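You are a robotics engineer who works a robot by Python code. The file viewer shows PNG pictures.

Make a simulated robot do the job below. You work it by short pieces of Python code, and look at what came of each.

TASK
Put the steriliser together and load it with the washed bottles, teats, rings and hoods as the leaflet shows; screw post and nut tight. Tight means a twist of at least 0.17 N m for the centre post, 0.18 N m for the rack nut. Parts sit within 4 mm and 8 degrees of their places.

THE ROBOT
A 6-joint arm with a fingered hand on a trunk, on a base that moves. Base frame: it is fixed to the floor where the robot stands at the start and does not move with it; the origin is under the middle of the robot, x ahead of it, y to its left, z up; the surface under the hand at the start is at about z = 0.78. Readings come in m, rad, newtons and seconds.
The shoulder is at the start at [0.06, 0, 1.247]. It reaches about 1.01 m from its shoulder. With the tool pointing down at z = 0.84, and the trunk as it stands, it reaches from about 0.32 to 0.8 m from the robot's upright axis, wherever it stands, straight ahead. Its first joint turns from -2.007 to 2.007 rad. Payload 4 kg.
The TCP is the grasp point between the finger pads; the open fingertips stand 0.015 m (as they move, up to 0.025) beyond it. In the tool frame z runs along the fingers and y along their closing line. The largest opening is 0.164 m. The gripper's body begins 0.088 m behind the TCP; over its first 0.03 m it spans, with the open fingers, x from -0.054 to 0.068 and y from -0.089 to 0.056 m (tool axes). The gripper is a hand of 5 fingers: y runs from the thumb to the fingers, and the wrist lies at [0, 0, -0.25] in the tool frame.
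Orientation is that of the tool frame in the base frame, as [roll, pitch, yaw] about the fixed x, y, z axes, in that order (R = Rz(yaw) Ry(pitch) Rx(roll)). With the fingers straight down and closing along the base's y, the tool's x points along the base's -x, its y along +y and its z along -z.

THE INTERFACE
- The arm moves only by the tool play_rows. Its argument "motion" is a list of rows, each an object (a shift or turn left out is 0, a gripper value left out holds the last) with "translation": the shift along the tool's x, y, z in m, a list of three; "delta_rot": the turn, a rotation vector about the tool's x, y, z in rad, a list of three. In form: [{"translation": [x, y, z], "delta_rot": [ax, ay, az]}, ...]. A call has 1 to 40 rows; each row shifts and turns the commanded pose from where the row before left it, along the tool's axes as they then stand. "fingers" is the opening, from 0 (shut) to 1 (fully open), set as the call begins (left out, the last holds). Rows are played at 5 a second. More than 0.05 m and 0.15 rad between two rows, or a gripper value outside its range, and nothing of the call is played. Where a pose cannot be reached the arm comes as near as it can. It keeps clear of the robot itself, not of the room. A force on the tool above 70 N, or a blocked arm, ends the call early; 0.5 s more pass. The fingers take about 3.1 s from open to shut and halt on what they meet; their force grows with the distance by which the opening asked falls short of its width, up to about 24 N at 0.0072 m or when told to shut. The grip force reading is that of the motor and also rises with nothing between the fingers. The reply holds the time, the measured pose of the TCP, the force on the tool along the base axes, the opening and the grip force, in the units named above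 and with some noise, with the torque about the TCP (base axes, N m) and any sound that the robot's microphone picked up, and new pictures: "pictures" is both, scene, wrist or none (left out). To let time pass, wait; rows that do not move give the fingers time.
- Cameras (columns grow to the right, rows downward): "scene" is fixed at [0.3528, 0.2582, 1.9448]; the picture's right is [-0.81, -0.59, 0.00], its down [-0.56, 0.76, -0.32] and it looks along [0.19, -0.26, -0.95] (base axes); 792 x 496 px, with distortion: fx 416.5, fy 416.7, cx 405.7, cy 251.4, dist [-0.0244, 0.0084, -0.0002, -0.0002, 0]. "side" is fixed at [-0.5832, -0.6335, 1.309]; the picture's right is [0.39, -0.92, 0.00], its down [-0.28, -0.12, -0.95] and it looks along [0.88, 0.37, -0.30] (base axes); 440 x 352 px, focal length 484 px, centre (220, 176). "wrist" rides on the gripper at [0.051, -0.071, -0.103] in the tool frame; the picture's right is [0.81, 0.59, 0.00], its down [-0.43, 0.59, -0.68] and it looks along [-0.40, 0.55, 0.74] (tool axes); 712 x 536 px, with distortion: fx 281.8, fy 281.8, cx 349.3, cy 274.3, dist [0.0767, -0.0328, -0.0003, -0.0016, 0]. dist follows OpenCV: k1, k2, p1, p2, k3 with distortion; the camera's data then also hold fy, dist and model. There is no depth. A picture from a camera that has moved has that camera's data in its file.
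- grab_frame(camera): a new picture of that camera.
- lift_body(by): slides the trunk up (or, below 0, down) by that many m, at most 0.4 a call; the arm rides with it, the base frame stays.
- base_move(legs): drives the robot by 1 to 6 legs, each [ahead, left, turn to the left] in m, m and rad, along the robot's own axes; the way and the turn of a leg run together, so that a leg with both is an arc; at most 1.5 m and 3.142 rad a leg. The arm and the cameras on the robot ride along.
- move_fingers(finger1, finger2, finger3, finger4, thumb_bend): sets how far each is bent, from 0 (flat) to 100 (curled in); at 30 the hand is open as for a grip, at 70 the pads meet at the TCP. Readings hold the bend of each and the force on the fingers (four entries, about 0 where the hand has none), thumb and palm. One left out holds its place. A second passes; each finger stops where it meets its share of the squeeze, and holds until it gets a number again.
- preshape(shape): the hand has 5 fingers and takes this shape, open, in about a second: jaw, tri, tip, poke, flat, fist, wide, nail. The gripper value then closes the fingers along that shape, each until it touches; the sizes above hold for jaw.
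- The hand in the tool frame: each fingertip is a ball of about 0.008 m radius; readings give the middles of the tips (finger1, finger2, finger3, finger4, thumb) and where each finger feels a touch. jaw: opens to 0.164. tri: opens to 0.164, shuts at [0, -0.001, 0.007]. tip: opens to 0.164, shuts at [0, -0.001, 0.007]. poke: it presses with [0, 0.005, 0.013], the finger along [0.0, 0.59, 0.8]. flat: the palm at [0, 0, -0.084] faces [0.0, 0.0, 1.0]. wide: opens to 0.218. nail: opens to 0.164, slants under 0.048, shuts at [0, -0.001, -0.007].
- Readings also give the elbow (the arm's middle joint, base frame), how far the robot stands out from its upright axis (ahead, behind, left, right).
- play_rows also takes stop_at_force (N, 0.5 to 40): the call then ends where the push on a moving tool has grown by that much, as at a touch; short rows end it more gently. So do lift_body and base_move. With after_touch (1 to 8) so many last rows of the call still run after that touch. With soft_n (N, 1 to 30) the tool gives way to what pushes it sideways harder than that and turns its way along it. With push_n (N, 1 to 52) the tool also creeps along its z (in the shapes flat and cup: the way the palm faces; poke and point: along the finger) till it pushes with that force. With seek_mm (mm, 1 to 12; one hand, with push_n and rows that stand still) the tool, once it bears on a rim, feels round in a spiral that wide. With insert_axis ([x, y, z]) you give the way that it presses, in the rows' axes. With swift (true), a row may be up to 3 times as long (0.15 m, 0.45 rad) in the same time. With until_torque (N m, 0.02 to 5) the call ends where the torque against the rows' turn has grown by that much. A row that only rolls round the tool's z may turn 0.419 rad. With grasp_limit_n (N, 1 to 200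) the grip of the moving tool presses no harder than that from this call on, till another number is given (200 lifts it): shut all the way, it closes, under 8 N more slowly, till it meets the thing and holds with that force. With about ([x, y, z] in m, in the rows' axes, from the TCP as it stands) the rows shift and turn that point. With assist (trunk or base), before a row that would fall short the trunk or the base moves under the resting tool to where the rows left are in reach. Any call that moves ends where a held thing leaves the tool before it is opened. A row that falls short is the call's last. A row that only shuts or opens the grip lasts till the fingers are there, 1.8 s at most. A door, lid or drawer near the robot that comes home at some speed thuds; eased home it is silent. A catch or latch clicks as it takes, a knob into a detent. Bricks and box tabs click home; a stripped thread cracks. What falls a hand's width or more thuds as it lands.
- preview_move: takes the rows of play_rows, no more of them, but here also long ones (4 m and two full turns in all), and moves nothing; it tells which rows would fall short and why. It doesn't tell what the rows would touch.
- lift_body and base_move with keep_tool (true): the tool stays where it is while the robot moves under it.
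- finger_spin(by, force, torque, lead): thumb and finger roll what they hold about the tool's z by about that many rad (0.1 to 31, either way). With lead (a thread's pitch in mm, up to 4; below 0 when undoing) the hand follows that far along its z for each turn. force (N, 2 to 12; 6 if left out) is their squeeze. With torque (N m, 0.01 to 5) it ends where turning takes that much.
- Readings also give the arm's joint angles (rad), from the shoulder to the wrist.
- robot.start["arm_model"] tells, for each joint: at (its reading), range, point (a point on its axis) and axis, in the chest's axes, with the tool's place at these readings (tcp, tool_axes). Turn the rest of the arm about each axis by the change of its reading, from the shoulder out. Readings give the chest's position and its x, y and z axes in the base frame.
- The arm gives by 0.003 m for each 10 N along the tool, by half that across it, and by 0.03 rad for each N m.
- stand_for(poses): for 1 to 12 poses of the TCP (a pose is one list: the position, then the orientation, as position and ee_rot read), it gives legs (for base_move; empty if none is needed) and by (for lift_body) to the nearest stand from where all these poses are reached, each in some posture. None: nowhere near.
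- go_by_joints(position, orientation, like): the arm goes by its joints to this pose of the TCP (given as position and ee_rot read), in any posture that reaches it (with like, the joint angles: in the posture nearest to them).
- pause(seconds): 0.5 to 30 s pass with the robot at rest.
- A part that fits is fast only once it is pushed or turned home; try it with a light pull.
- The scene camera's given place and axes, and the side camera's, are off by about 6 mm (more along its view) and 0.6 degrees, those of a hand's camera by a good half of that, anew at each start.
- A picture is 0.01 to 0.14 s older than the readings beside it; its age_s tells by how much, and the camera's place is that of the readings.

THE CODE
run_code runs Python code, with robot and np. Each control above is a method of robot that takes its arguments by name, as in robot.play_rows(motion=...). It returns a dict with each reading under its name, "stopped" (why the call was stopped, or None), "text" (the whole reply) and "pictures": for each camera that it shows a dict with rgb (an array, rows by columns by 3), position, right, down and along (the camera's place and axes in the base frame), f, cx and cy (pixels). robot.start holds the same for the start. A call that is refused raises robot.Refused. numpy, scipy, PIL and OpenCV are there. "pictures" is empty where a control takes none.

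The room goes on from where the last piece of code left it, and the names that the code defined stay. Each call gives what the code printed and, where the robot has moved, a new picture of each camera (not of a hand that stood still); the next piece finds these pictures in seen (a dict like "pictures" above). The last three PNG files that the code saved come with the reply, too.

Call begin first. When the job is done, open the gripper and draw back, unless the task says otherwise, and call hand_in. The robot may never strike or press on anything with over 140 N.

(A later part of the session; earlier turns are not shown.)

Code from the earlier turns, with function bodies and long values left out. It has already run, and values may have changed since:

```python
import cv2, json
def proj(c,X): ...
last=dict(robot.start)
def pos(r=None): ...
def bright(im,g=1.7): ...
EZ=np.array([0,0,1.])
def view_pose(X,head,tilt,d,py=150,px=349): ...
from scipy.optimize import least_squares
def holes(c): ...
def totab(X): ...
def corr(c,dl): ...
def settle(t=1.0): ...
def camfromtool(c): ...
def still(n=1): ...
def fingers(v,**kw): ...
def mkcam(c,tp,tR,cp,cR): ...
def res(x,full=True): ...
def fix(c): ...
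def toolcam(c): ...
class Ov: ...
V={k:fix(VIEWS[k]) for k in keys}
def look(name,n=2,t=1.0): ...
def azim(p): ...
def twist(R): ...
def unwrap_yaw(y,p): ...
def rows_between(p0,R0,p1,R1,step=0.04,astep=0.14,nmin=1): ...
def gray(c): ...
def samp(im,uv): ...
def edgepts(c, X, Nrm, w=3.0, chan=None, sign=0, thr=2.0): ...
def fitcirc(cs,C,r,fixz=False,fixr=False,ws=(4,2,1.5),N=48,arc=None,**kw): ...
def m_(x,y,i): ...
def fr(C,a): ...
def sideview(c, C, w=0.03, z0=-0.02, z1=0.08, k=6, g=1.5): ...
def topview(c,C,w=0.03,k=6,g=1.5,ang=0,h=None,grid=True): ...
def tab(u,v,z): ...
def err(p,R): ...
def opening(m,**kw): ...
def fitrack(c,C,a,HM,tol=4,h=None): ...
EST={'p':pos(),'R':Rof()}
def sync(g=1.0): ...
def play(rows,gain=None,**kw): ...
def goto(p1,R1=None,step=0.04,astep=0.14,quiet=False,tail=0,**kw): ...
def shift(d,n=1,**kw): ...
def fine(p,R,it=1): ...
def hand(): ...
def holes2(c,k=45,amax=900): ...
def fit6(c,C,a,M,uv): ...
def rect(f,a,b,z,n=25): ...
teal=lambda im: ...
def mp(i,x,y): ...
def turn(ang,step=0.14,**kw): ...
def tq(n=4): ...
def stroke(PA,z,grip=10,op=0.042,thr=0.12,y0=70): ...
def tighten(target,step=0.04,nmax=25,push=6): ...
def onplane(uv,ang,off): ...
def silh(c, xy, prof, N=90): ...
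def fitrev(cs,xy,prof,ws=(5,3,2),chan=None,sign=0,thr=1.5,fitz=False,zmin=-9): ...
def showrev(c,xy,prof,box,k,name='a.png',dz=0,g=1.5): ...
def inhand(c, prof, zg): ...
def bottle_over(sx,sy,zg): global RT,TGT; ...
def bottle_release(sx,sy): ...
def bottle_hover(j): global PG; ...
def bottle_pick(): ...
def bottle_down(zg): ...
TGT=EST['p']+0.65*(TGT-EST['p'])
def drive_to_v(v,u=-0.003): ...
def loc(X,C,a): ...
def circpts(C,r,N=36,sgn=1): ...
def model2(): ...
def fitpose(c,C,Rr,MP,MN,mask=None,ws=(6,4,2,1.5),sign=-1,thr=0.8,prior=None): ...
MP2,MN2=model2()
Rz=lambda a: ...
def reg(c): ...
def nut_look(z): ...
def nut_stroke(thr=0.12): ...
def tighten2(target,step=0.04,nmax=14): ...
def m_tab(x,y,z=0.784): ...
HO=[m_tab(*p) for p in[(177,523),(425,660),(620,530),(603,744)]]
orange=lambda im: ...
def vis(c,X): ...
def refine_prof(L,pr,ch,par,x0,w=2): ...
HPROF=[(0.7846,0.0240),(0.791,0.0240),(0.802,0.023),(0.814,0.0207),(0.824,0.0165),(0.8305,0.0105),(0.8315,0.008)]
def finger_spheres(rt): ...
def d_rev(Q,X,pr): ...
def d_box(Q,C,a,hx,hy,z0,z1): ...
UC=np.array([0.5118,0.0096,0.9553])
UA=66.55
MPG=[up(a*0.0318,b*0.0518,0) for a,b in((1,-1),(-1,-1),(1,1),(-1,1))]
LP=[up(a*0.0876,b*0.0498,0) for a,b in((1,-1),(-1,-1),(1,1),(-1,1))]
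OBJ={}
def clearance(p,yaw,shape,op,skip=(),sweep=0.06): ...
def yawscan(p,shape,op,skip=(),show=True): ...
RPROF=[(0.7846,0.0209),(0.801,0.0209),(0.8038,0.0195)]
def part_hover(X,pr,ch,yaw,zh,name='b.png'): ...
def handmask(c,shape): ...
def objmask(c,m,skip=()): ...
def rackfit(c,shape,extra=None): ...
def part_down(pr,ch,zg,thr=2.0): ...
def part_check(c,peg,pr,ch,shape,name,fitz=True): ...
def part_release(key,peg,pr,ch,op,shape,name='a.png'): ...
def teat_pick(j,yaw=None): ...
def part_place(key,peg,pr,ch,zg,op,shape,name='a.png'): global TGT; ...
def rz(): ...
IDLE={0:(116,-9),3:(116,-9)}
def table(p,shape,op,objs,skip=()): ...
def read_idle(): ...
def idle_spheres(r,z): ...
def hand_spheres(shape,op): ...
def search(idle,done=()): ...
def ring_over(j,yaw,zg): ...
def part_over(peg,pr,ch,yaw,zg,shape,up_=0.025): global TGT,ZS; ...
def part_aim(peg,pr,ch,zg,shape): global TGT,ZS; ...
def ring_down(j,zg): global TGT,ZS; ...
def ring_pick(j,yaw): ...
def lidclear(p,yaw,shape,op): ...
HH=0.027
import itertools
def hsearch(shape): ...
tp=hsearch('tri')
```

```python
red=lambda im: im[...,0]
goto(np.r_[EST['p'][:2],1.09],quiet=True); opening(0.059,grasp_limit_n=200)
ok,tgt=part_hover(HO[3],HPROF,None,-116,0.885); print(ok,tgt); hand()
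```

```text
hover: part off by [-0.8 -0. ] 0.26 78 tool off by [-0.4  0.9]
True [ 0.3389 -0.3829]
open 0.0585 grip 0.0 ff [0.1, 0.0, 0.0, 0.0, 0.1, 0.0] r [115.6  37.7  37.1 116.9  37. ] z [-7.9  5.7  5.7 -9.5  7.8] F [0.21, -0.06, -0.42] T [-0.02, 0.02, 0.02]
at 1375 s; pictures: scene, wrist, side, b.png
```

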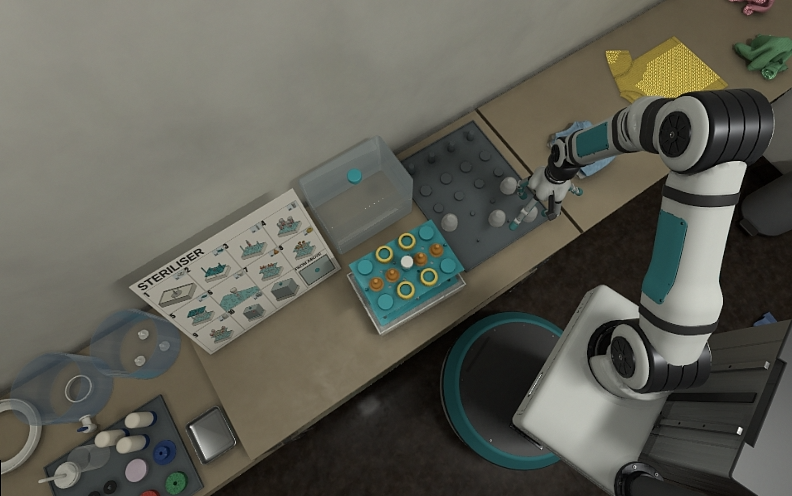

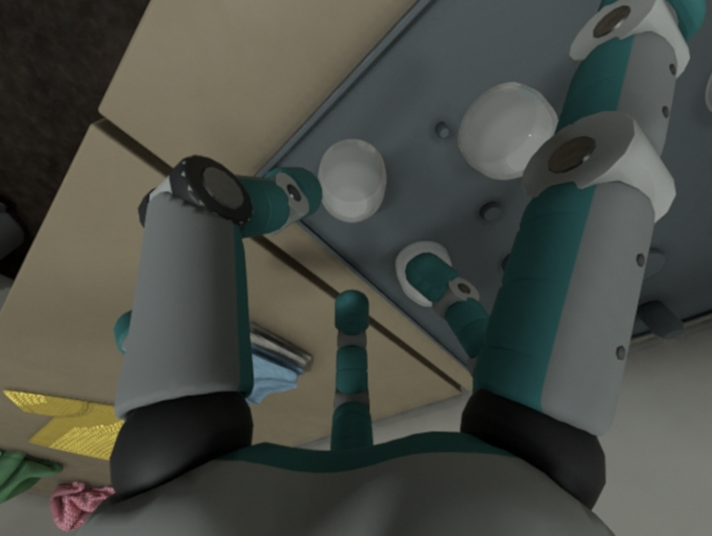

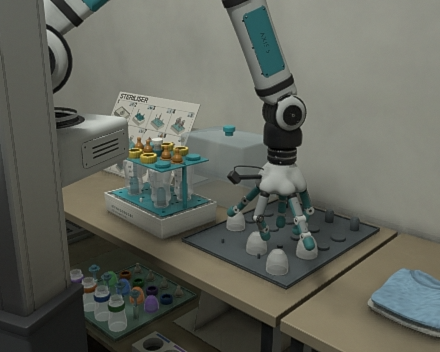

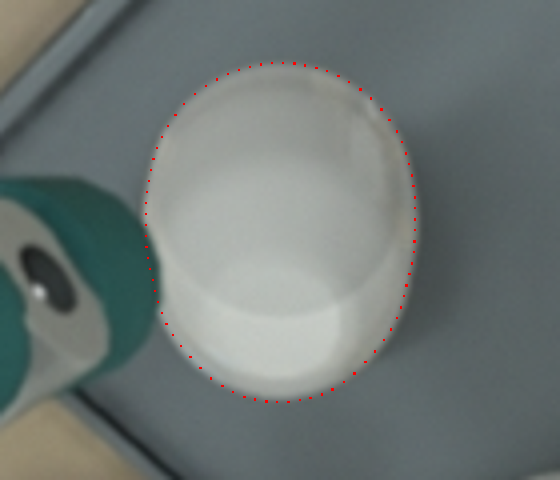

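```python
def hood_grab(j,yaw,tgt):
    X=HO[j]; IDLE[0]=IDLE[3]=(104,0)
    cl=clearance(np.r_[tgt,0.7846+HH],yaw,'tri',0.059,['hood%d'%j]); print('clear',cl); assert cl[0]>0.004
    goto(np.r_[tgt,0.84],step=0.008,stop_at_force=2,quiet=True); assert not last['stopped']
    c=look('t0',2,0.8); x,e,n=fitrev([c],X,HPROF,sign=-1); d=x-pos(); print('above hood',(d[:2]*1000).round(1),e,n)
    assert np.linalg.norm(d[:2])<0.004
    goto(np.r_[EST['p'][:2]+0.8*d[:2],0.7846+HH],step=0.004,stop_at_force=2,quiet=True); assert not last['stopped']
    c=look('t0',2,0.8); x,e,n=fitrev([c],x,HPROF,sign=-1,fitz=True); d=x-pos(); print('at hood',(d[:2]*1000).round(1),round(x[2]*1000,1),e,n,pos()[2])
    showrev(c,x,HPROF,(270,160,440,320),4,'b.png',dz=x[2])
    zg=0.5*(pos()[2]+0.7846+HH)
    opening(0.036,grasp_limit_n=3.5); settle(2.0); hand(); assert last['finger_force']>1.5
    shift([0,0,0.035],5); c=look('t1',2,0.6); hand(); assert last['finger_force']>1.5
    pr2=[(z+pos()[2]-zg,r) for z,r in HPROF]; x,e,n=fitrev([c],pos(),pr2,sign=-1,fitz=True); print('in hand',((x-pos())[:2]*1000).round(1),round(x[2]*1000,1),e,n)
    showrev(c,x,pr2,(270,160,440,320),4,'a.png',dz=x[2])
    OBJ.pop('hood%d'%j)
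    return zg
zg=hood_grab(3,-116,tgt); print(zg)
```

```text
clear (np.float64(0.0318760654736986), 'hood1')
above hood [-1.2  0.7] 0.26 71
at hood [-0.5  1. ] -0.2 0.26 78 0.812
open 0.0416 grip 4.1 ff [0.0, 2.5, 2.1, 0.0, 3.3, 0.0] r [111.6  29.3  29.5 105.7  27.9] z [-4.6  6.8  6.9 -0.2  6.4] F [0.16, -0.11, 0.08] T [-0.01, 0.01, -0.02]
open 0.0416 grip 4.1 ff [0.0, 2.5, 2.0, 0.0, 3.2, 0.0] r [111.6  30.4  29.5 105.7  27.9] z [-4.6  7.   6.9 -0.2  6.4] F [-0.06, -0.14, -0.07] T [-0.01, 0.05, 0.04]
in hand [0.7 0.3] -0.4 0.28 69
0.8118
at 1386 s; pictures: scene, wrist, side, b.png, a.png
```

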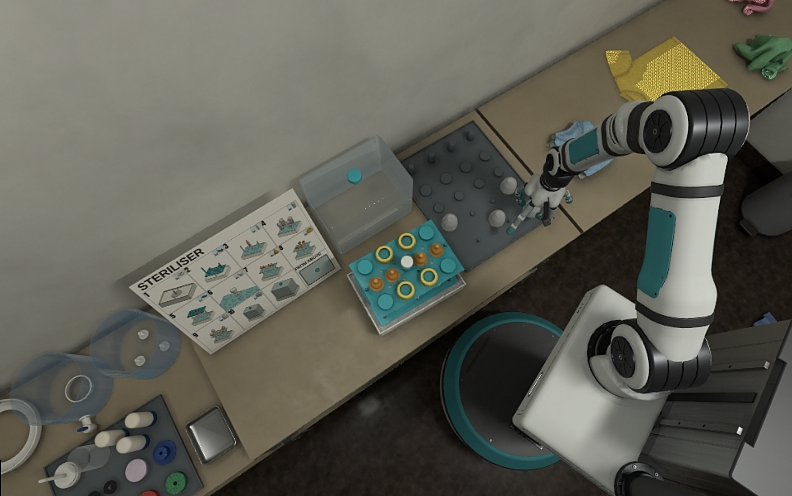

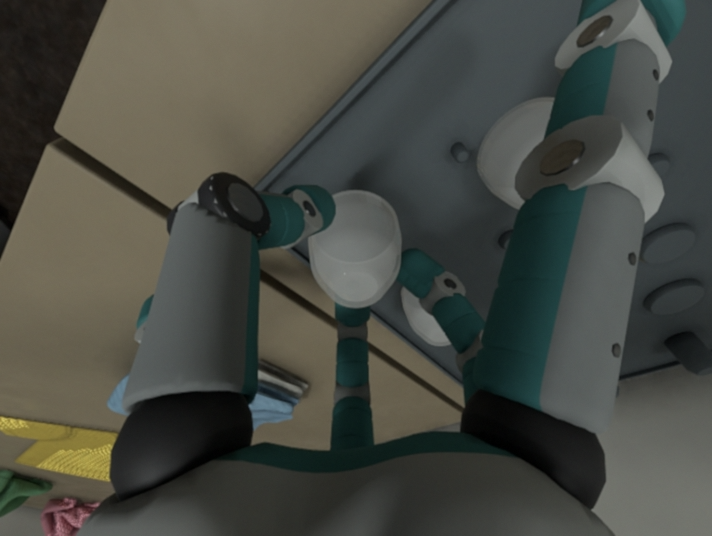

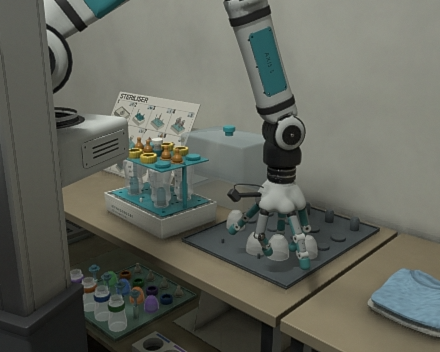

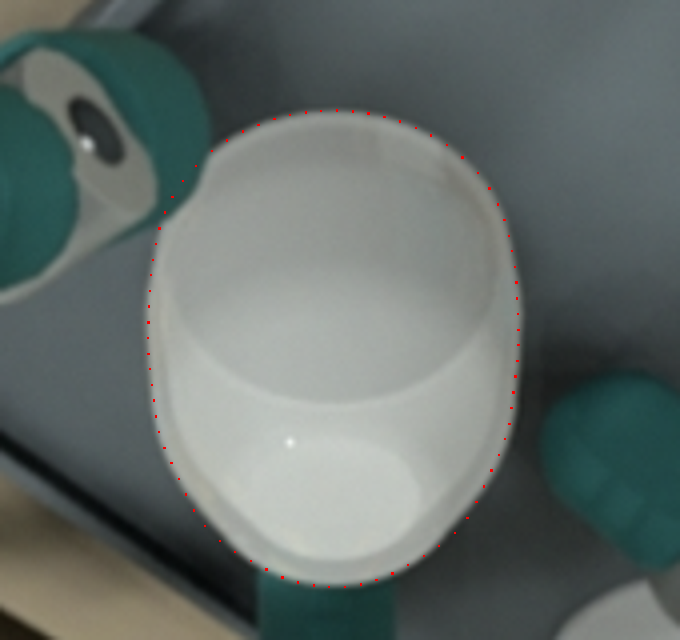

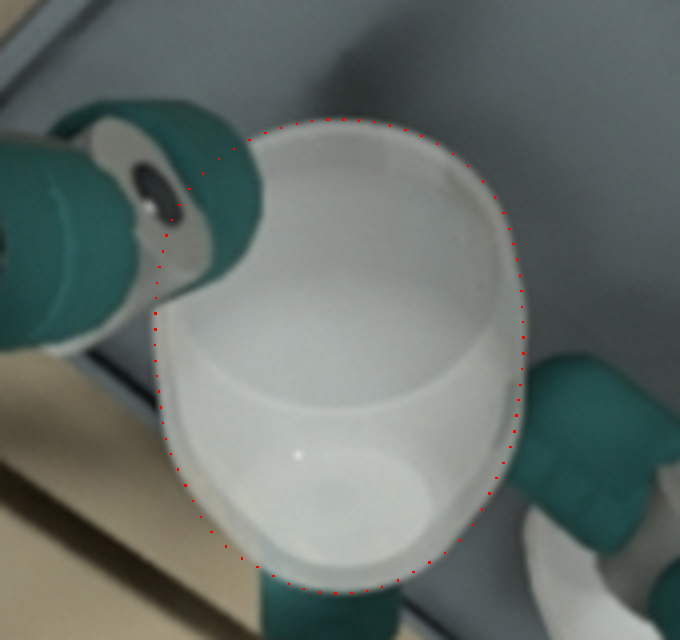

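```python
def hood_over(j,yaw,zg):
    ok=part_over(LP[j],HPROF,red,yaw,zg,'tri',0.05)
    print(read_idle(),[(y,round(clearance(np.r_[TGT,UC[2]+HH],y,'tri',0.052,['lp%d'%j])[0]*1000,1),clearance(np.r_[TGT,UC[2]+HH],y,'tri',0.052,['lp%d'%j])[1]) for y in(yaw-4,yaw,yaw+4)],'lid',lidclear(np.r_[TGT,UC[2]+HH],yaw,'tri',0.052),'map',((TGT-LP[j][:2])*1000).round(1),round((ZS-UC[2]-HH)*1000,1))
    return ok
ok=hood_over(0,-62,zg); print(ok,TGT,ZS)
```

```text
open 0.042 grip 3.4 ff [0.0, 2.4, 1.6, 0.0, 3.1, 0.1] r [111.6  29.8  29.3 105.7  27.6] z [-4.6  5.8  6.  -0.2  6.8] F [-0.12, 0.13, -0.19] T [-0.02, 0.0, 0.01]
in hand [0.  0.7] 0.29 67
rack [0.5116 0.0108 0.9564] 66.43 0.22 86
d [1.4 0.6]
{0: [112.0, -5.0], 3: [106.0, -0.0]} [(-66, np.float64(6.0), 'teat0'), (-62, np.float64(7.5), 'teat0'), (-58, np.float64(6.4), 'ring2')] lid 53.3 map [1.  0.6] 0.7
True [0.5934 0.0707] 0.9830372209873801
at 1398 s; pictures: scene, wrist, side, a.png
```

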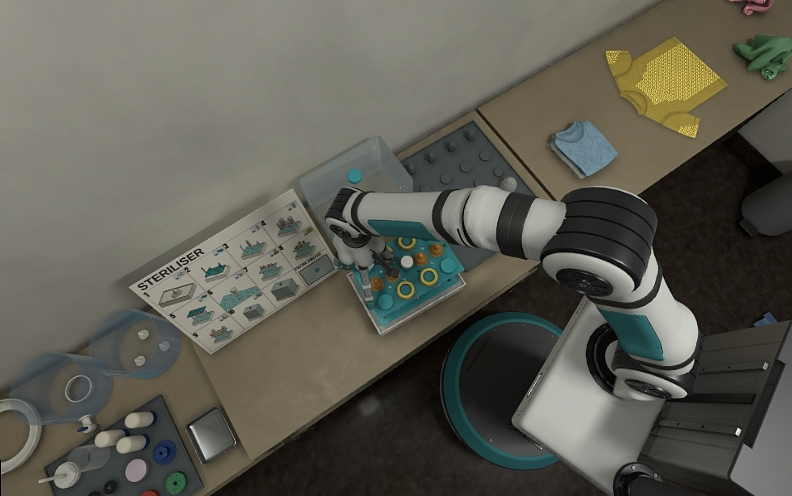

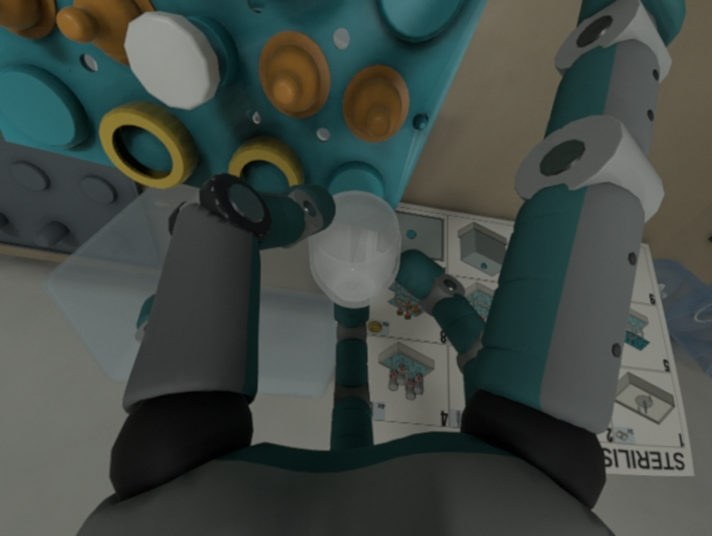

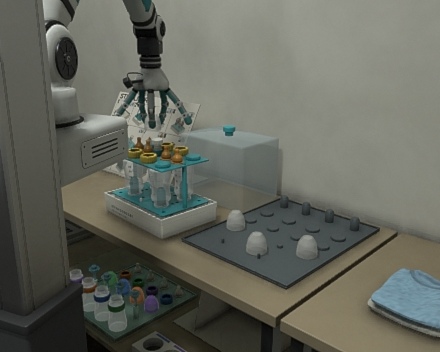

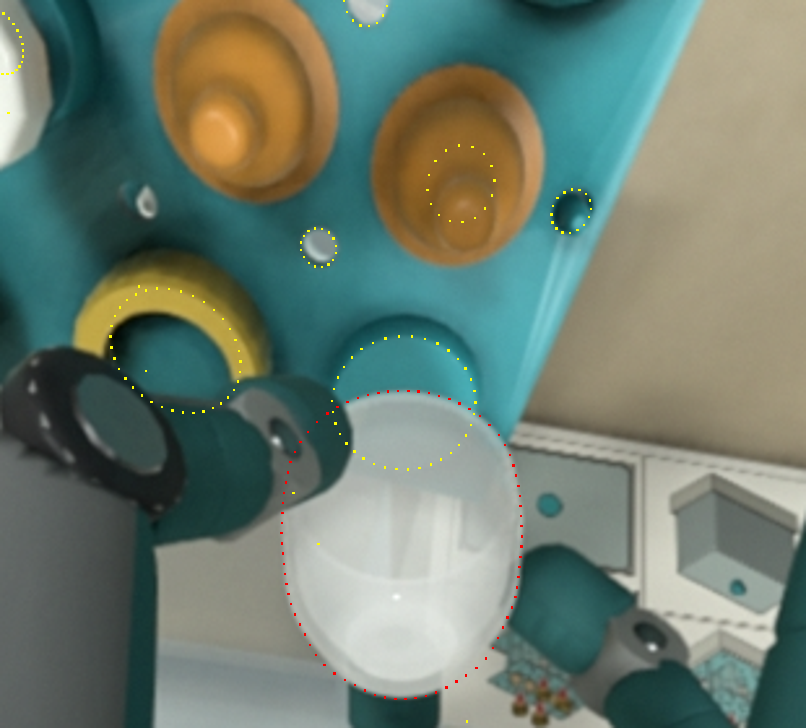

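```python
def hood_down(j,zg):
    global TGT,ZS
    TGT=0.75*TGT+0.25*LP[j][:2]
    goto(np.r_[TGT,ZS+0.022],step=0.006,quiet=True,stop_at_force=1.8); assert not last['stopped']
    settle(0.7); z0=ZS; t0=TGT.copy()
    ok=part_aim(LP[j],HPROF,red,zg,'tri')
    if not ok: TGT,ZS=t0,z0
    else: TGT=0.5*t0+0.5*TGT; ZS=0.5*(ZS+z0)
    goto(np.r_[TGT,ZS+0.011],quiet=True,step=0.004,stop_at_force=1.8); assert not last['stopped']; settle(0.5)
    goto(np.r_[TGT,ZS-0.0008],step=0.0015,stop_at_force=1.5,quiet=True); c=look('pd',2,0.7); hand(); print('z vs plan mm',round((pos()[2]-ZS)*1000,1))
    return part_check(c,LP[j],HPROF,red,'tri','b.png')
d=hood_down(0,zg); print(d)
```

```text
open 0.042 grip 3.8 ff [0.0, 2.5, 1.9, 0.0, 3.2, 0.0] r [111.6  29.4  30.1 105.7  27.6] z [-4.6  7.7  6.1 -0.2  6.8] F [-0.34, 0.31, -0.03] T [0.02, -0.01, 0.0]
in hand [0.1 1. ] 0.25 66
rack [0.5111 0.0104 0.9556] 66.34 0.46 57
d [ 0.4 -0.8]
open 0.0421 grip 3.2 ff [0.1, 2.6, 2.2, 0.0, 3.6, 0.0] r [111.6  28.3  30.2 105.7  27.6] z [-4.6  6.   5.9 -0.2  6.8] F [0.16, -0.18, 0.06] T [0.0, 0.01, -0.05]
z vs plan mm -0.1
check: off peg mm [ 0.6 -0.7] 0.24 64 | rack [0.5124 0.0098 0.9571] 0.18 29
[ 0.0006 -0.0007]
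at 1404 s; pictures: scene, wrist, side, a.png, b.png
```

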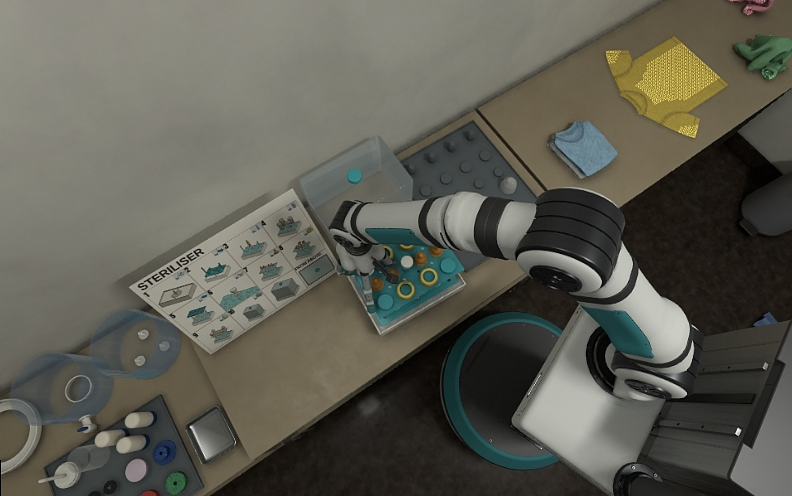

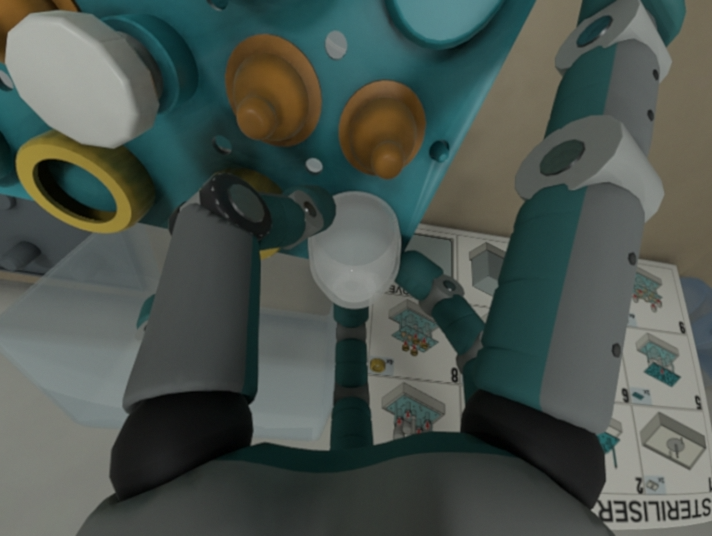

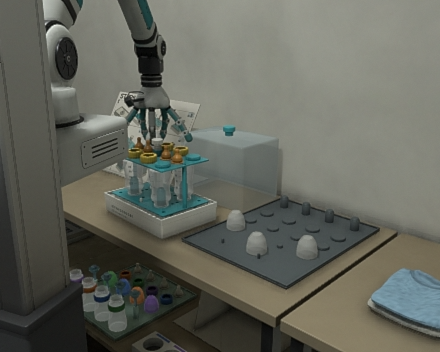

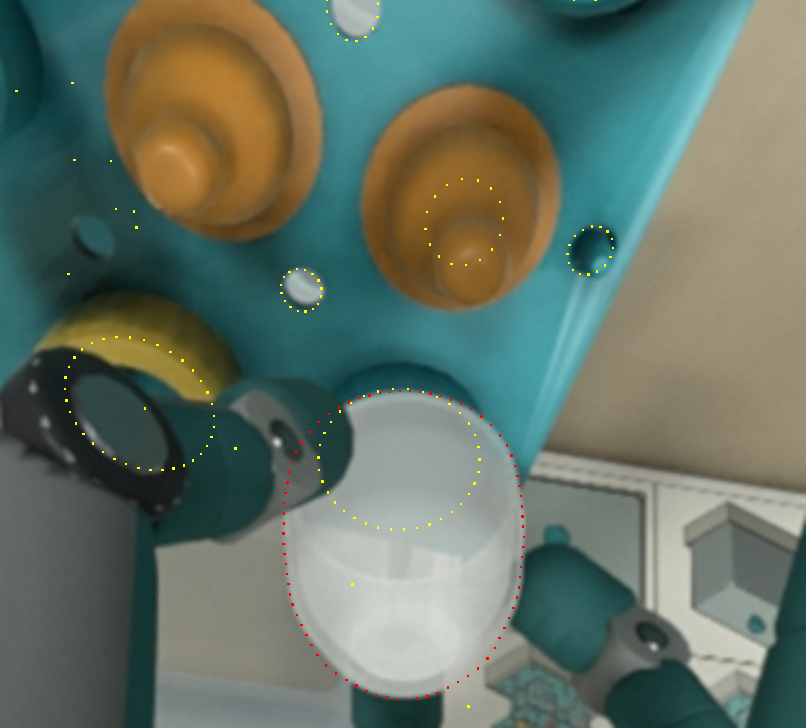

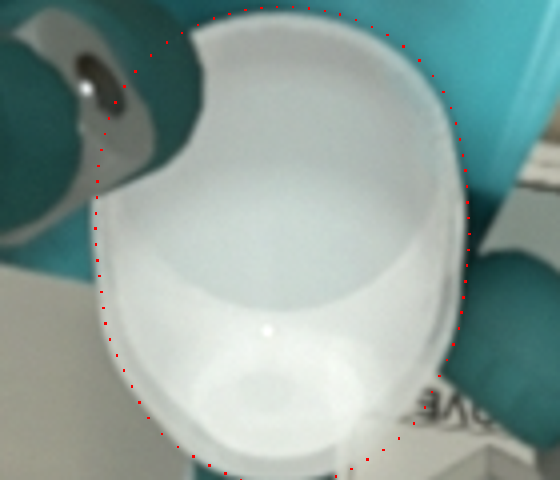

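```python
def touch_down(maxd=0.0024,f=0.6):
    for i in range(int(round(maxd/0.0008))):
        settle(0.5); F=last.get('mean force',last['wrist_force'])
        if F[2]>f: break
        shift([0,0,-0.0008],1)
    settle(0.5); print('touch F',last.get('mean force'),'z vs plan',round((pos()[2]-ZS)*1000,1))
touch_down()
part_release('H0',LP[0],HPROF,red,0.053,'tri')
ok,tgt=part_hover(HO[2],HPROF,None,-120,0.885); print(ok,tgt); opening(0.059,grasp_limit_n=200); hand()
```

```text
touch F [-0.36, -0.36, 2.48] z vs plan -0.2
check: off peg mm [ 0.5 -0.1] 0.26 68 | rack [0.5128 0.0105 0.9554] 0.28 70
hover: part off by [ 0.1 -0.5] 0.29 74 tool off by [ 0.1 -1.2]
True [ 0.4361 -0.4251]
open 0.0575 grip 0.1 ff [0.1, 0.1, 0.0, 0.0, 0.0, 0.0] r [118.7  36.8  36.8 118.1  37.7] z [-10.    6.2   6.5 -11.5   6.5] F [-0.13, 0.26, 0.12] T [-0.01, -0.01, 0.0]
at 1420 s; pictures: scene, wrist, side, a.png, b.png
```

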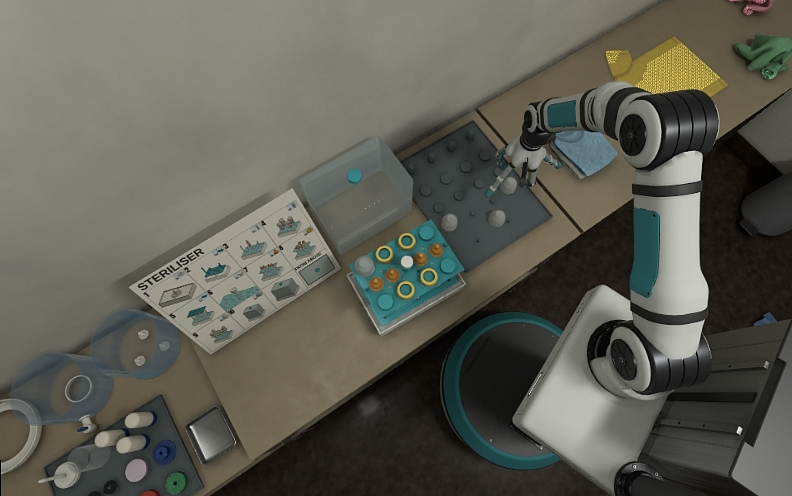

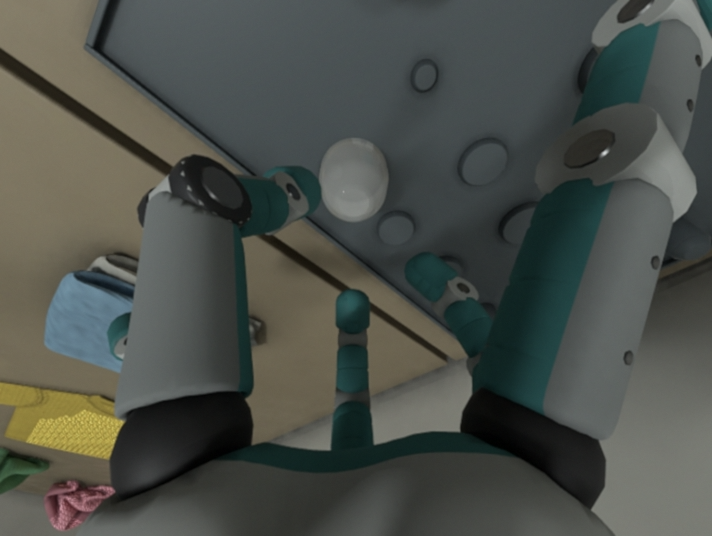

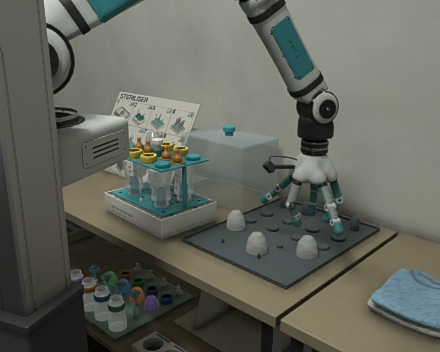

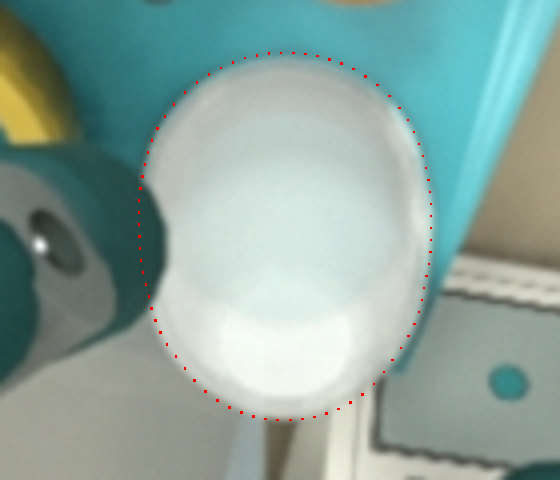

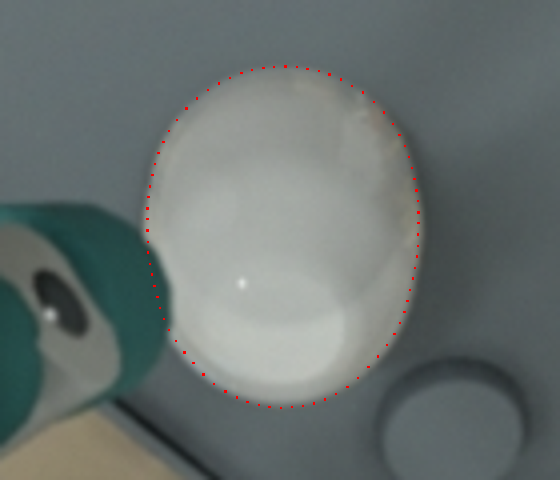

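```python
zg=hood_grab(2,-120,tgt); print(zg)
ok=hood_over(1,-168,zg); print(ok,TGT,ZS)
```

```text
clear (np.float64(0.014211358738071968), 'disc23')
above hood [ 0.3 -0.3] 0.31 72
at hood [-0.4 -0.3] -0.6 0.34 80 0.8113
open 0.0438 grip 2.9 ff [0.0, 1.3, 1.7, 0.0, 2.5, 0.1] r [110.8  29.5  28.6 108.4  29.7] z [-4.3  6.4  6.8 -1.7  5.4] F [-0.18, -0.26, -0.17] T [0.0, 0.02, -0.03]
open 0.0438 grip 3.9 ff [0.0, 1.3, 1.8, 0.1, 2.7, 0.1] r [110.8  29.5  28.6 108.4  29.7] z [-4.3  6.4  6.8 -1.7  5.4] F [-0.19, 0.06, -0.05] T [-0.02, -0.01, 0.0]
in hand [-0.3  0. ] 0.3 0.37 70
0.8114499999999999
open 0.044 grip 3.5 ff [0.1, 1.3, 2.3, 0.0, 3.0, 0.1] r [110.8  29.3  30.2 108.4  29.7] z [-4.3  6.3  5.6 -1.7  5.4] F [-0.15, 0.19, -0.15] T [0.01, 0.0, -0.02]
in hand [-0.3  0.2] 0.47 72
rack [0.5117 0.0094 0.9552] 66.69 0.15 25
d [-0.5 -0.5]
{0: [111.0, -4.0], 3: [108.0, -2.0]} [(-172, np.float64(5.2), 'ring1'), (-168, np.float64(7.4), 'ring1'), (-164, np.float64(6.3), 'teat1')] lid 48.7 map [-0.2 -0.5] 0.4
False [ 0.5224 -0.0911] 0.9826818053301527
at 1440 s; pictures: scene, wrist, side, b.png, a.png
```

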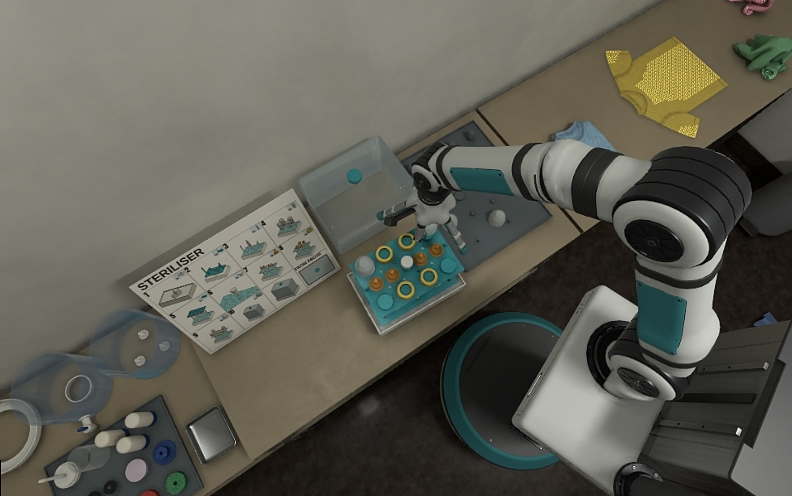

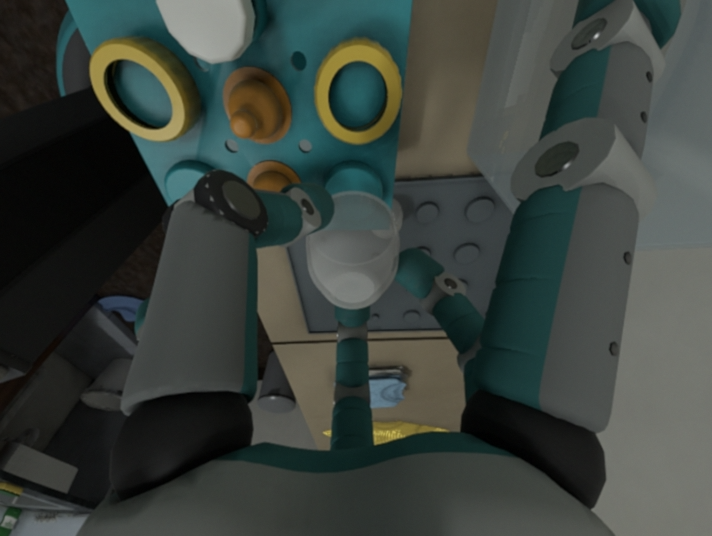

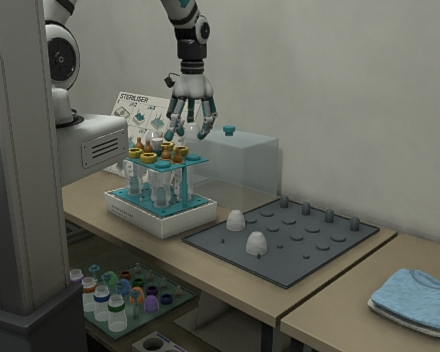

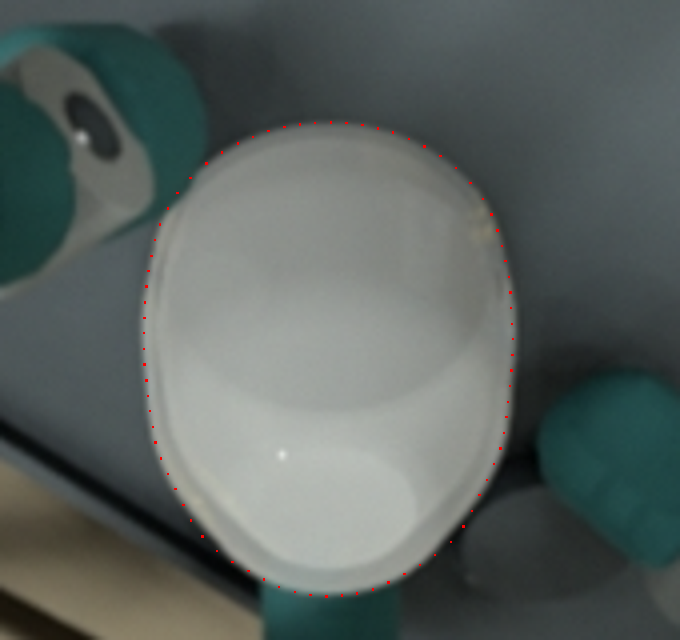

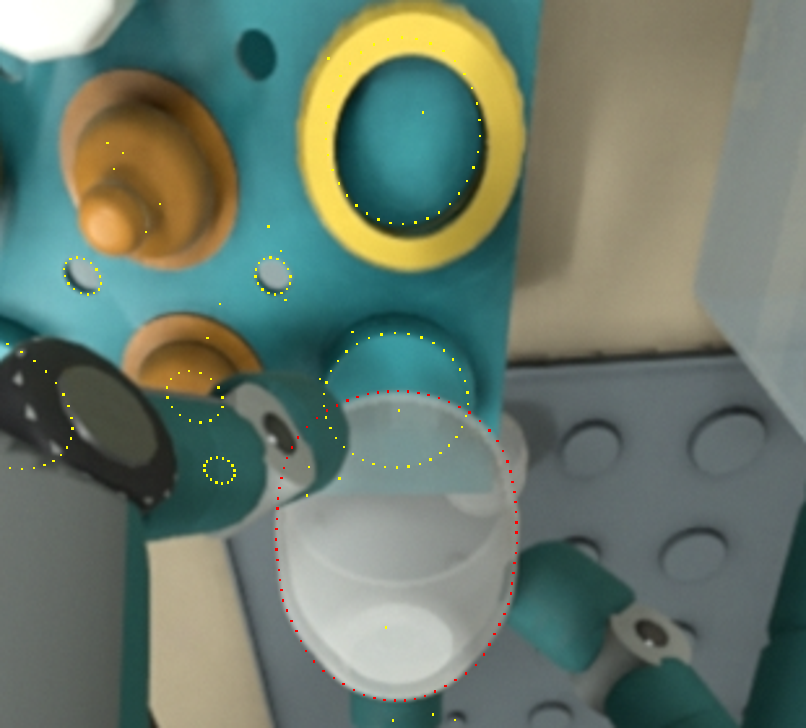

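```python
d=hood_down(1,zg); print(d)
touch_down()
assert abs(pos()[2]-ZS)<0.0025
part_release('H1',LP[1],HPROF,red,0.053,'tri')
```

```text
open 0.0442 grip 3.0 ff [0.0, 1.2, 2.1, 0.0, 2.9, 0.1] r [110.8  28.3  30.2 108.4  29.7] z [-4.3  6.1  5.6 -1.7  5.4] F [0.1, 0.05, -0.19] T [0.02, -0.01, 0.04]
in hand [-0.5  0.3] 0.28 71
rack [0.5122 0.01   0.9561] 66.84 0.17 23
d [ 0.3 -0. ]
t 1446.6 p [ 0.5235 -0.0913  0.9823] yaw -168.4 z [-0.004  0.001 -1.   ] F [0.1, -0.2, 0.6] T [0.02, -0.02, -0.02] open 0.0436 ff [0.0, 1.0, 1.9, 0.0, 2.5, 0.0] q [0.112, 0.522, 0.0, 1.976, 0.002, 0.646, 1.258] STOP: stopped in row 8: the force on the tool changed by as much as was asked; the commanded pose now lies on the row's line, as far along as the tool got
open 0.0436 grip 3.4 ff [0.0, 1.0, 2.0, 0.0, 2.5, 0.0] r [110.8  29.8  30.2 108.4  29.7] z [-4.3  5.6  5.6 -1.7  5.4] F [-0.42, -0.06, 0.57] T [0.03, -0.02, -0.03]
z vs plan mm -0.3
check: off peg mm [1.9 2.6] 0.8 27 | rack [0.5147 0.0036 0.955 ] 0.07 14
[0.0019 0.0026]
touch F [-0.1, 0.56, 1.84] z vs plan -0.7
check: off peg mm [-1.5  0.7] 0.83 21 | rack [ 0.5249 -0.0031  0.9613] 0.02 9
at 1454 s; pictures: scene, wrist, side, b.png, a.png
```

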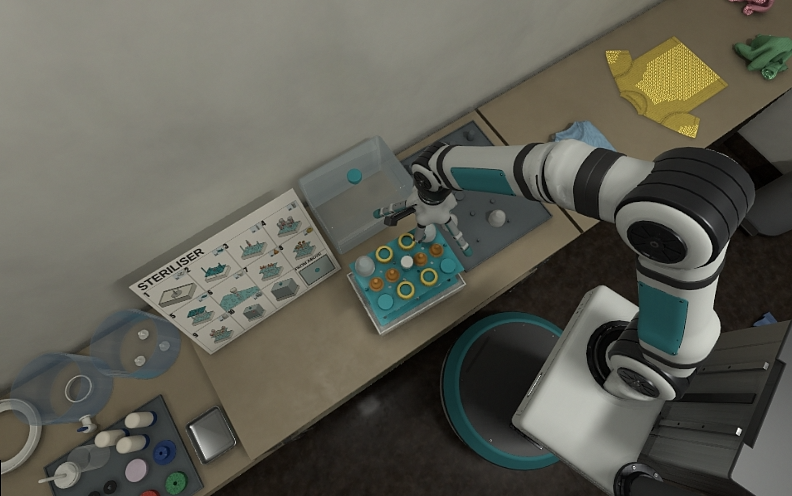

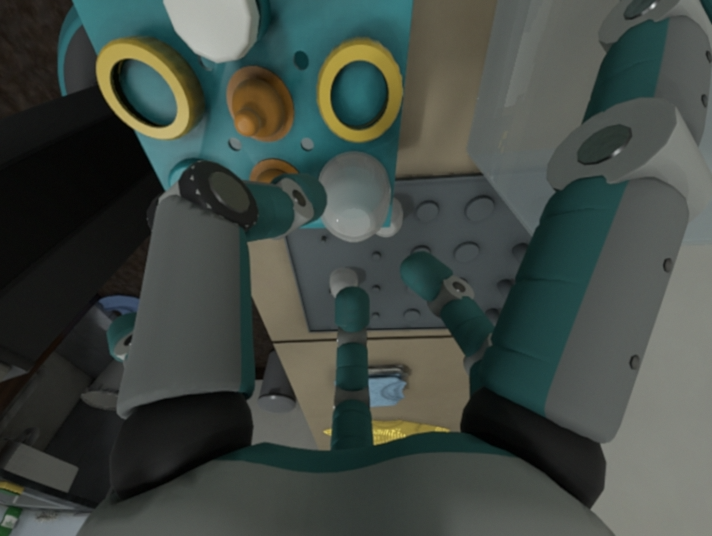

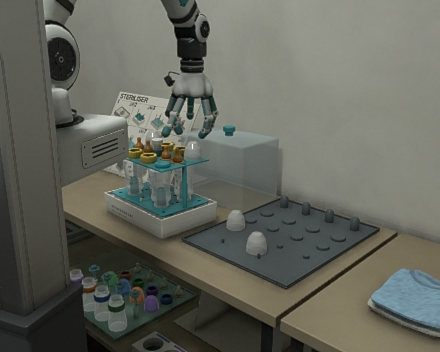

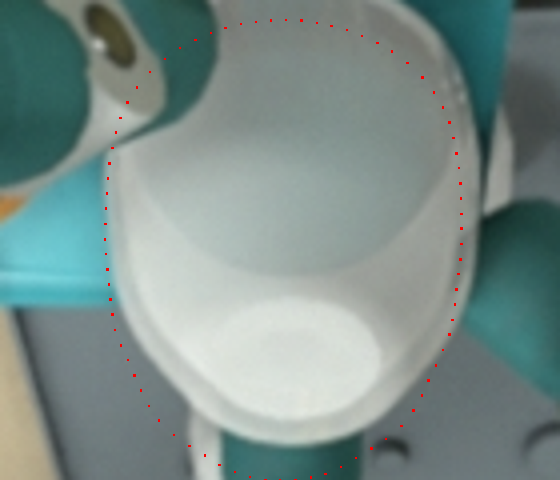

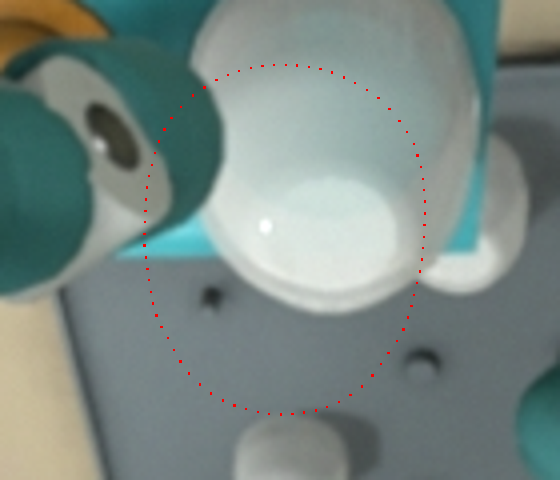

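```python
OBJ['H1']=(LP[1].copy(),HPROF)
def rackfit(c,shape,extra=None):
    m=objmask(c,handmask(c,shape))
    if extra is not None: cv2.fillPoly(m,[extra.astype(np.int32)],1)
    x0=np.r_[UC,np.radians(UA)]; x=x0.copy()
    for w in(4,3,2,1.5):
        M=Rz(np.degrees(x[3])); p,n,ok=edgepts(c,x[:3]+MP2@M.T,MN2@M.T,w,sign=-1,thr=0.8); ok&=samp(m.astype(float),p)<0.1
        ok&=((x[:3]+MP2@M.T-c['position'])@c['along'])/np.linalg.norm(x[:3]+MP2@M.T-c['position'],axis=1)>0.55
        def f(y):
            r=((proj(c,y[:3]+MP2[ok]@Rz(np.degrees(y[3])).T)-p[ok])*n[ok]).sum(1) if ok.any() else np.zeros(1)
            r=np.sign(r)*0.4*np.sqrt(np.log1p((r/0.4)**2))
            return np.r_[r,(y-x0)/np.array([0.0015,0.0015,0.0015,0.005])*0.6]
        s=least_squares(f,x,x_scale=0.001); x=s.x
    return x[:3],np.degrees(x[3]),round(float(np.median(abs(s.fun[:-4]))),2),int(ok.sum())
d=part_check(V['pr'],LP[1],HPROF,red,'tri','a.png'); OBJ['H1']=(np.r_[LP[1][:2]+d,UC[2]],HPROF)
```

```text
check: off peg mm [0.3 0. ] 0.24 67 | rack [0.5115 0.009  0.9557] 0.04 9
at 1454 s; pictures: a.png
```

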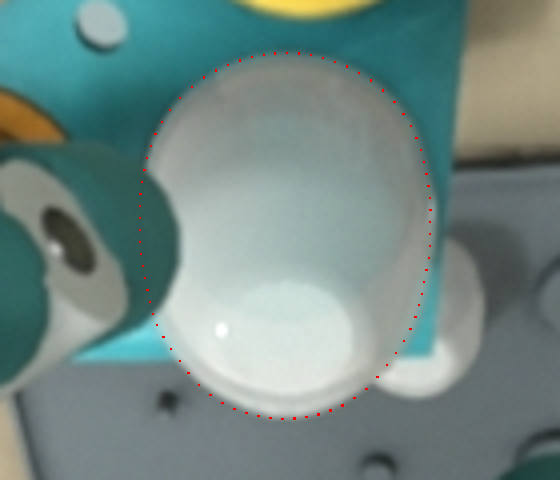

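```python
OBJ['hoodP0']=OBJ.pop('H0'); OBJ['hoodP1']=OBJ.pop('H1')
IDLE[0]=IDLE[3]=(104,0)
yawscan(np.r_[HO[1][:2],0.7846+HH],'tri',0.059,['hood1'])
print([(y,round(clearance(np.r_[HO[1][:2],0.7846+HH],y,'tri',0.059,['hood1'])[0]*1000,1)) for y in range(-170,10,10)])
goto(np.r_[EST['p'][:2],1.09],quiet=True); opening(0.059,grasp_limit_n=200)
ok,tgt=part_hover(HO[1],HPROF,None,-20,0.885); print(ok,tgt); assert ok
zg=hood_grab(1,-20,tgt); print(zg)
ok=hood_over(2,33,zg); print(ok,TGT,ZS)
```

```text
[(-136, np.float64(23.8), 'hood0'), (-100, np.float64(12.5), 'stub1'), (-20, np.float64(13.9), 'disc22'), (-240, np.float64(11.9), 'pin0')]
[(-170, np.float64(11.2)), (-160, np.float64(-1.2)), (-150, np.float64(1.4)), (-140, np.float64(16.3)), (-130, np.float64(20.6)), (-120, np.float64(12.1)), (-110, np.float64(9.7)), (-100, np.float64(12.5)), (-90, np.float64(8.5)), (-80, np.float64(3.2)), (-70, np.float64(-0.5)), (-60, np.float64(-0.9)), (-50, np.float64(-0.1)), (-40, np.float64(4.0)), (-30, np.float64(9.4)), (-20, np.float64(13.9)), (-10, np.float64(14.3)), (0, np.float64(22.5))]
hover: part off by [-0.   1.7] 0.46 80 tool off by [-0.2  1. ]
True [ 0.4077 -0.3113]
clear (np.float64(0.013930593543149433), 'disc22')
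above hood [-1.1  0.9] 0.27 73
at hood [0.3 0.8] -1.3 0.28 80 0.8095
open 0.0426 grip 3.4 ff [0.1, 1.7, 2.1, 0.0, 3.3, 0.1] r [105.8  29.5  28.3 105.5  28.5] z [-0.8  5.7  7.   0.   6.7] F [0.28, -0.12, 0.19] T [0.0, -0.01, -0.02]
open 0.0425 grip 3.5 ff [0.0, 1.5, 2.1, 0.1, 3.3, 0.1] r [105.8  29.5  28.3 105.5  28.5] z [-0.8  5.7  7.   0.   6.7] F [0.03, -0.21, 0.16] T [0.03, -0.04, 0.0]
in hand [-0.4  0.1] -0.2 0.44 73
0.81055
open 0.0425 grip 3.2 ff [0.0, 1.7, 2.0, 0.1, 3.3, 0.0] r [105.8  29.6  29.7 105.5  27.5] z [-0.8  7.3  5.9  0.   4.9] F [0.23, 0.08, 0.16] T [-0.01, -0.04, -0.03]
in hand [-0.3 -0.1] 0.25 50
rack [0.5108 0.0121 0.9556] 66.48 0.22 11
d [0.2 2.4]
{0: [106.0, -1.0], 3: [105.0, 0.0]} [(29, np.float64(6.2), 'teat0'), (33, np.float64(7.1), 'teat2'), (37, np.float64(3.2), 'ring3')] lid 130.8 map [0.  2.5] -0.6
False [0.501  0.1123] 0.9816983895548106
at 1485 s; pictures: scene, wrist, side, b.png, a.png
```

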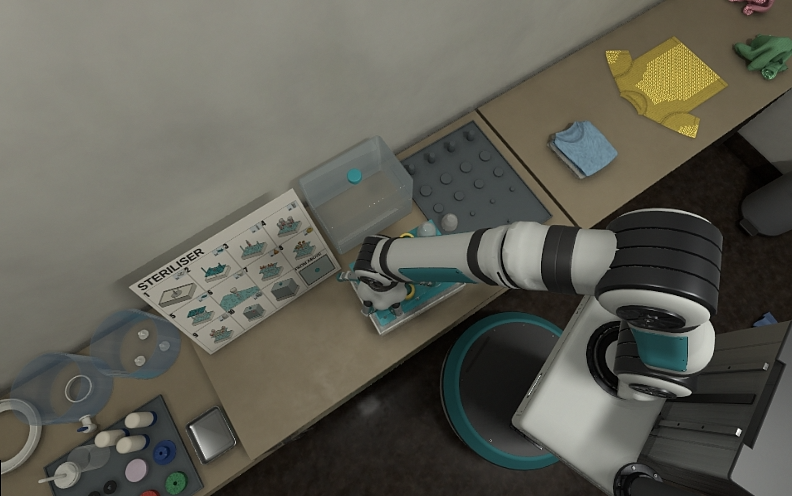

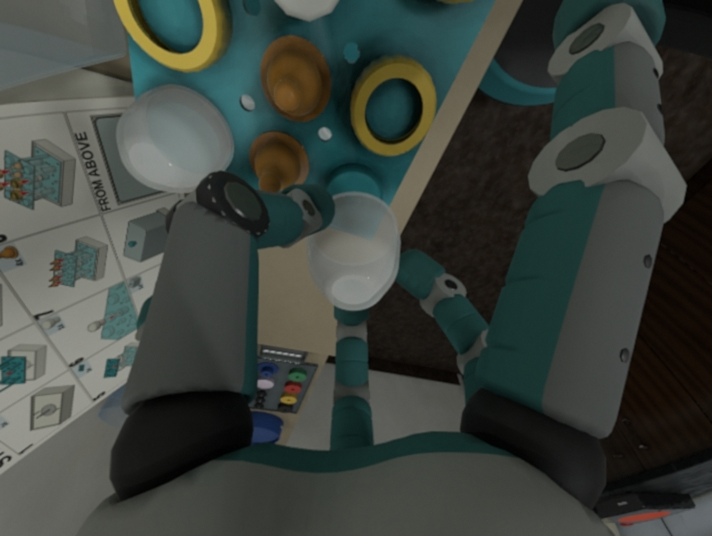

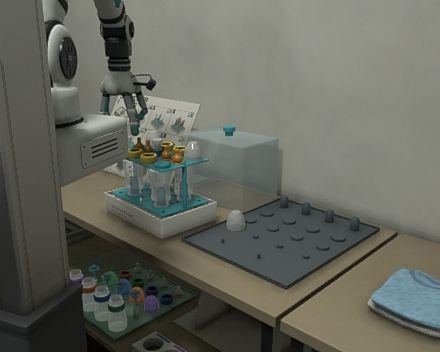

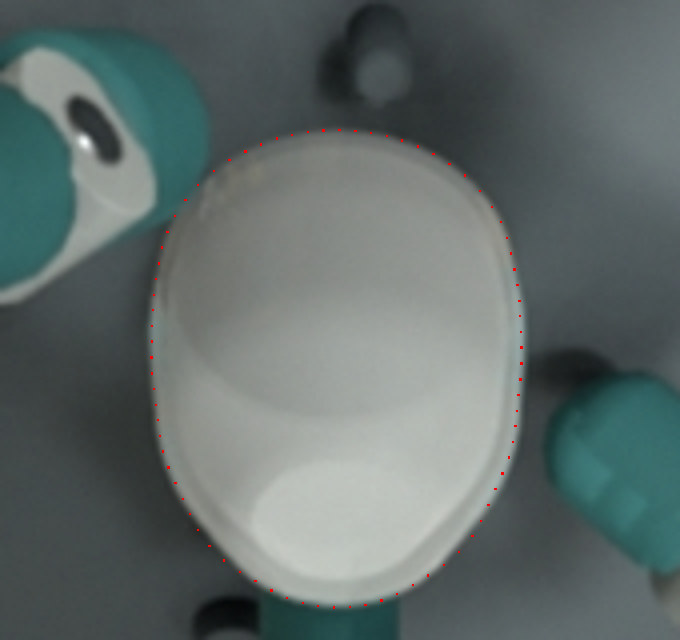

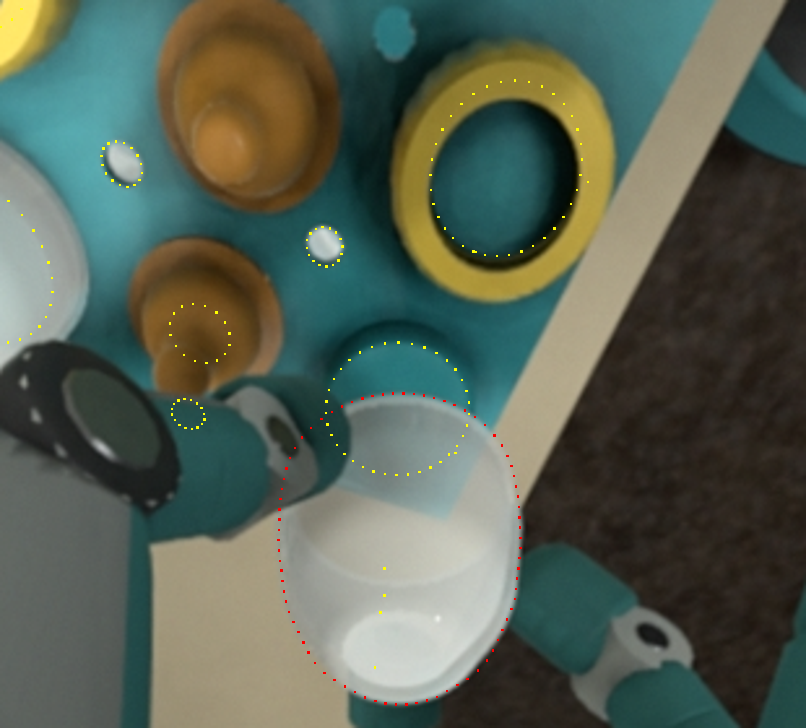

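```python
def neigh(c,keys):
    out=[]
    for k in keys:
        X,pr=OBJ[k]; pr2=[(z-pr[0][0]+X[2],r) for z,r in pr]
        x,e,n=fitrev([c],X,pr2,chan=(red if k[:4]=='hood' else orange),sign=-1); print(k,((x-X)[:2]*1000).round(1),e,n); out.append((x-X)[:2])
    return np.array(out)
dd=neigh(V['pv'],['ring0','teat0','teat2','hoodP0'])
print((pos()-EST['p'])*1000)
```

```text
ring0 [0.1 2.5] 0.31 80
teat0 [-0.7  2.2] 0.24 80
teat2 [-0.7  2.2] 0.26 70
hoodP0 [-0.7  2.1] 0.24 66
[-0.58    0.1629 -0.1125]
at 1485 s; pictures: none, as the robot has not moved
```

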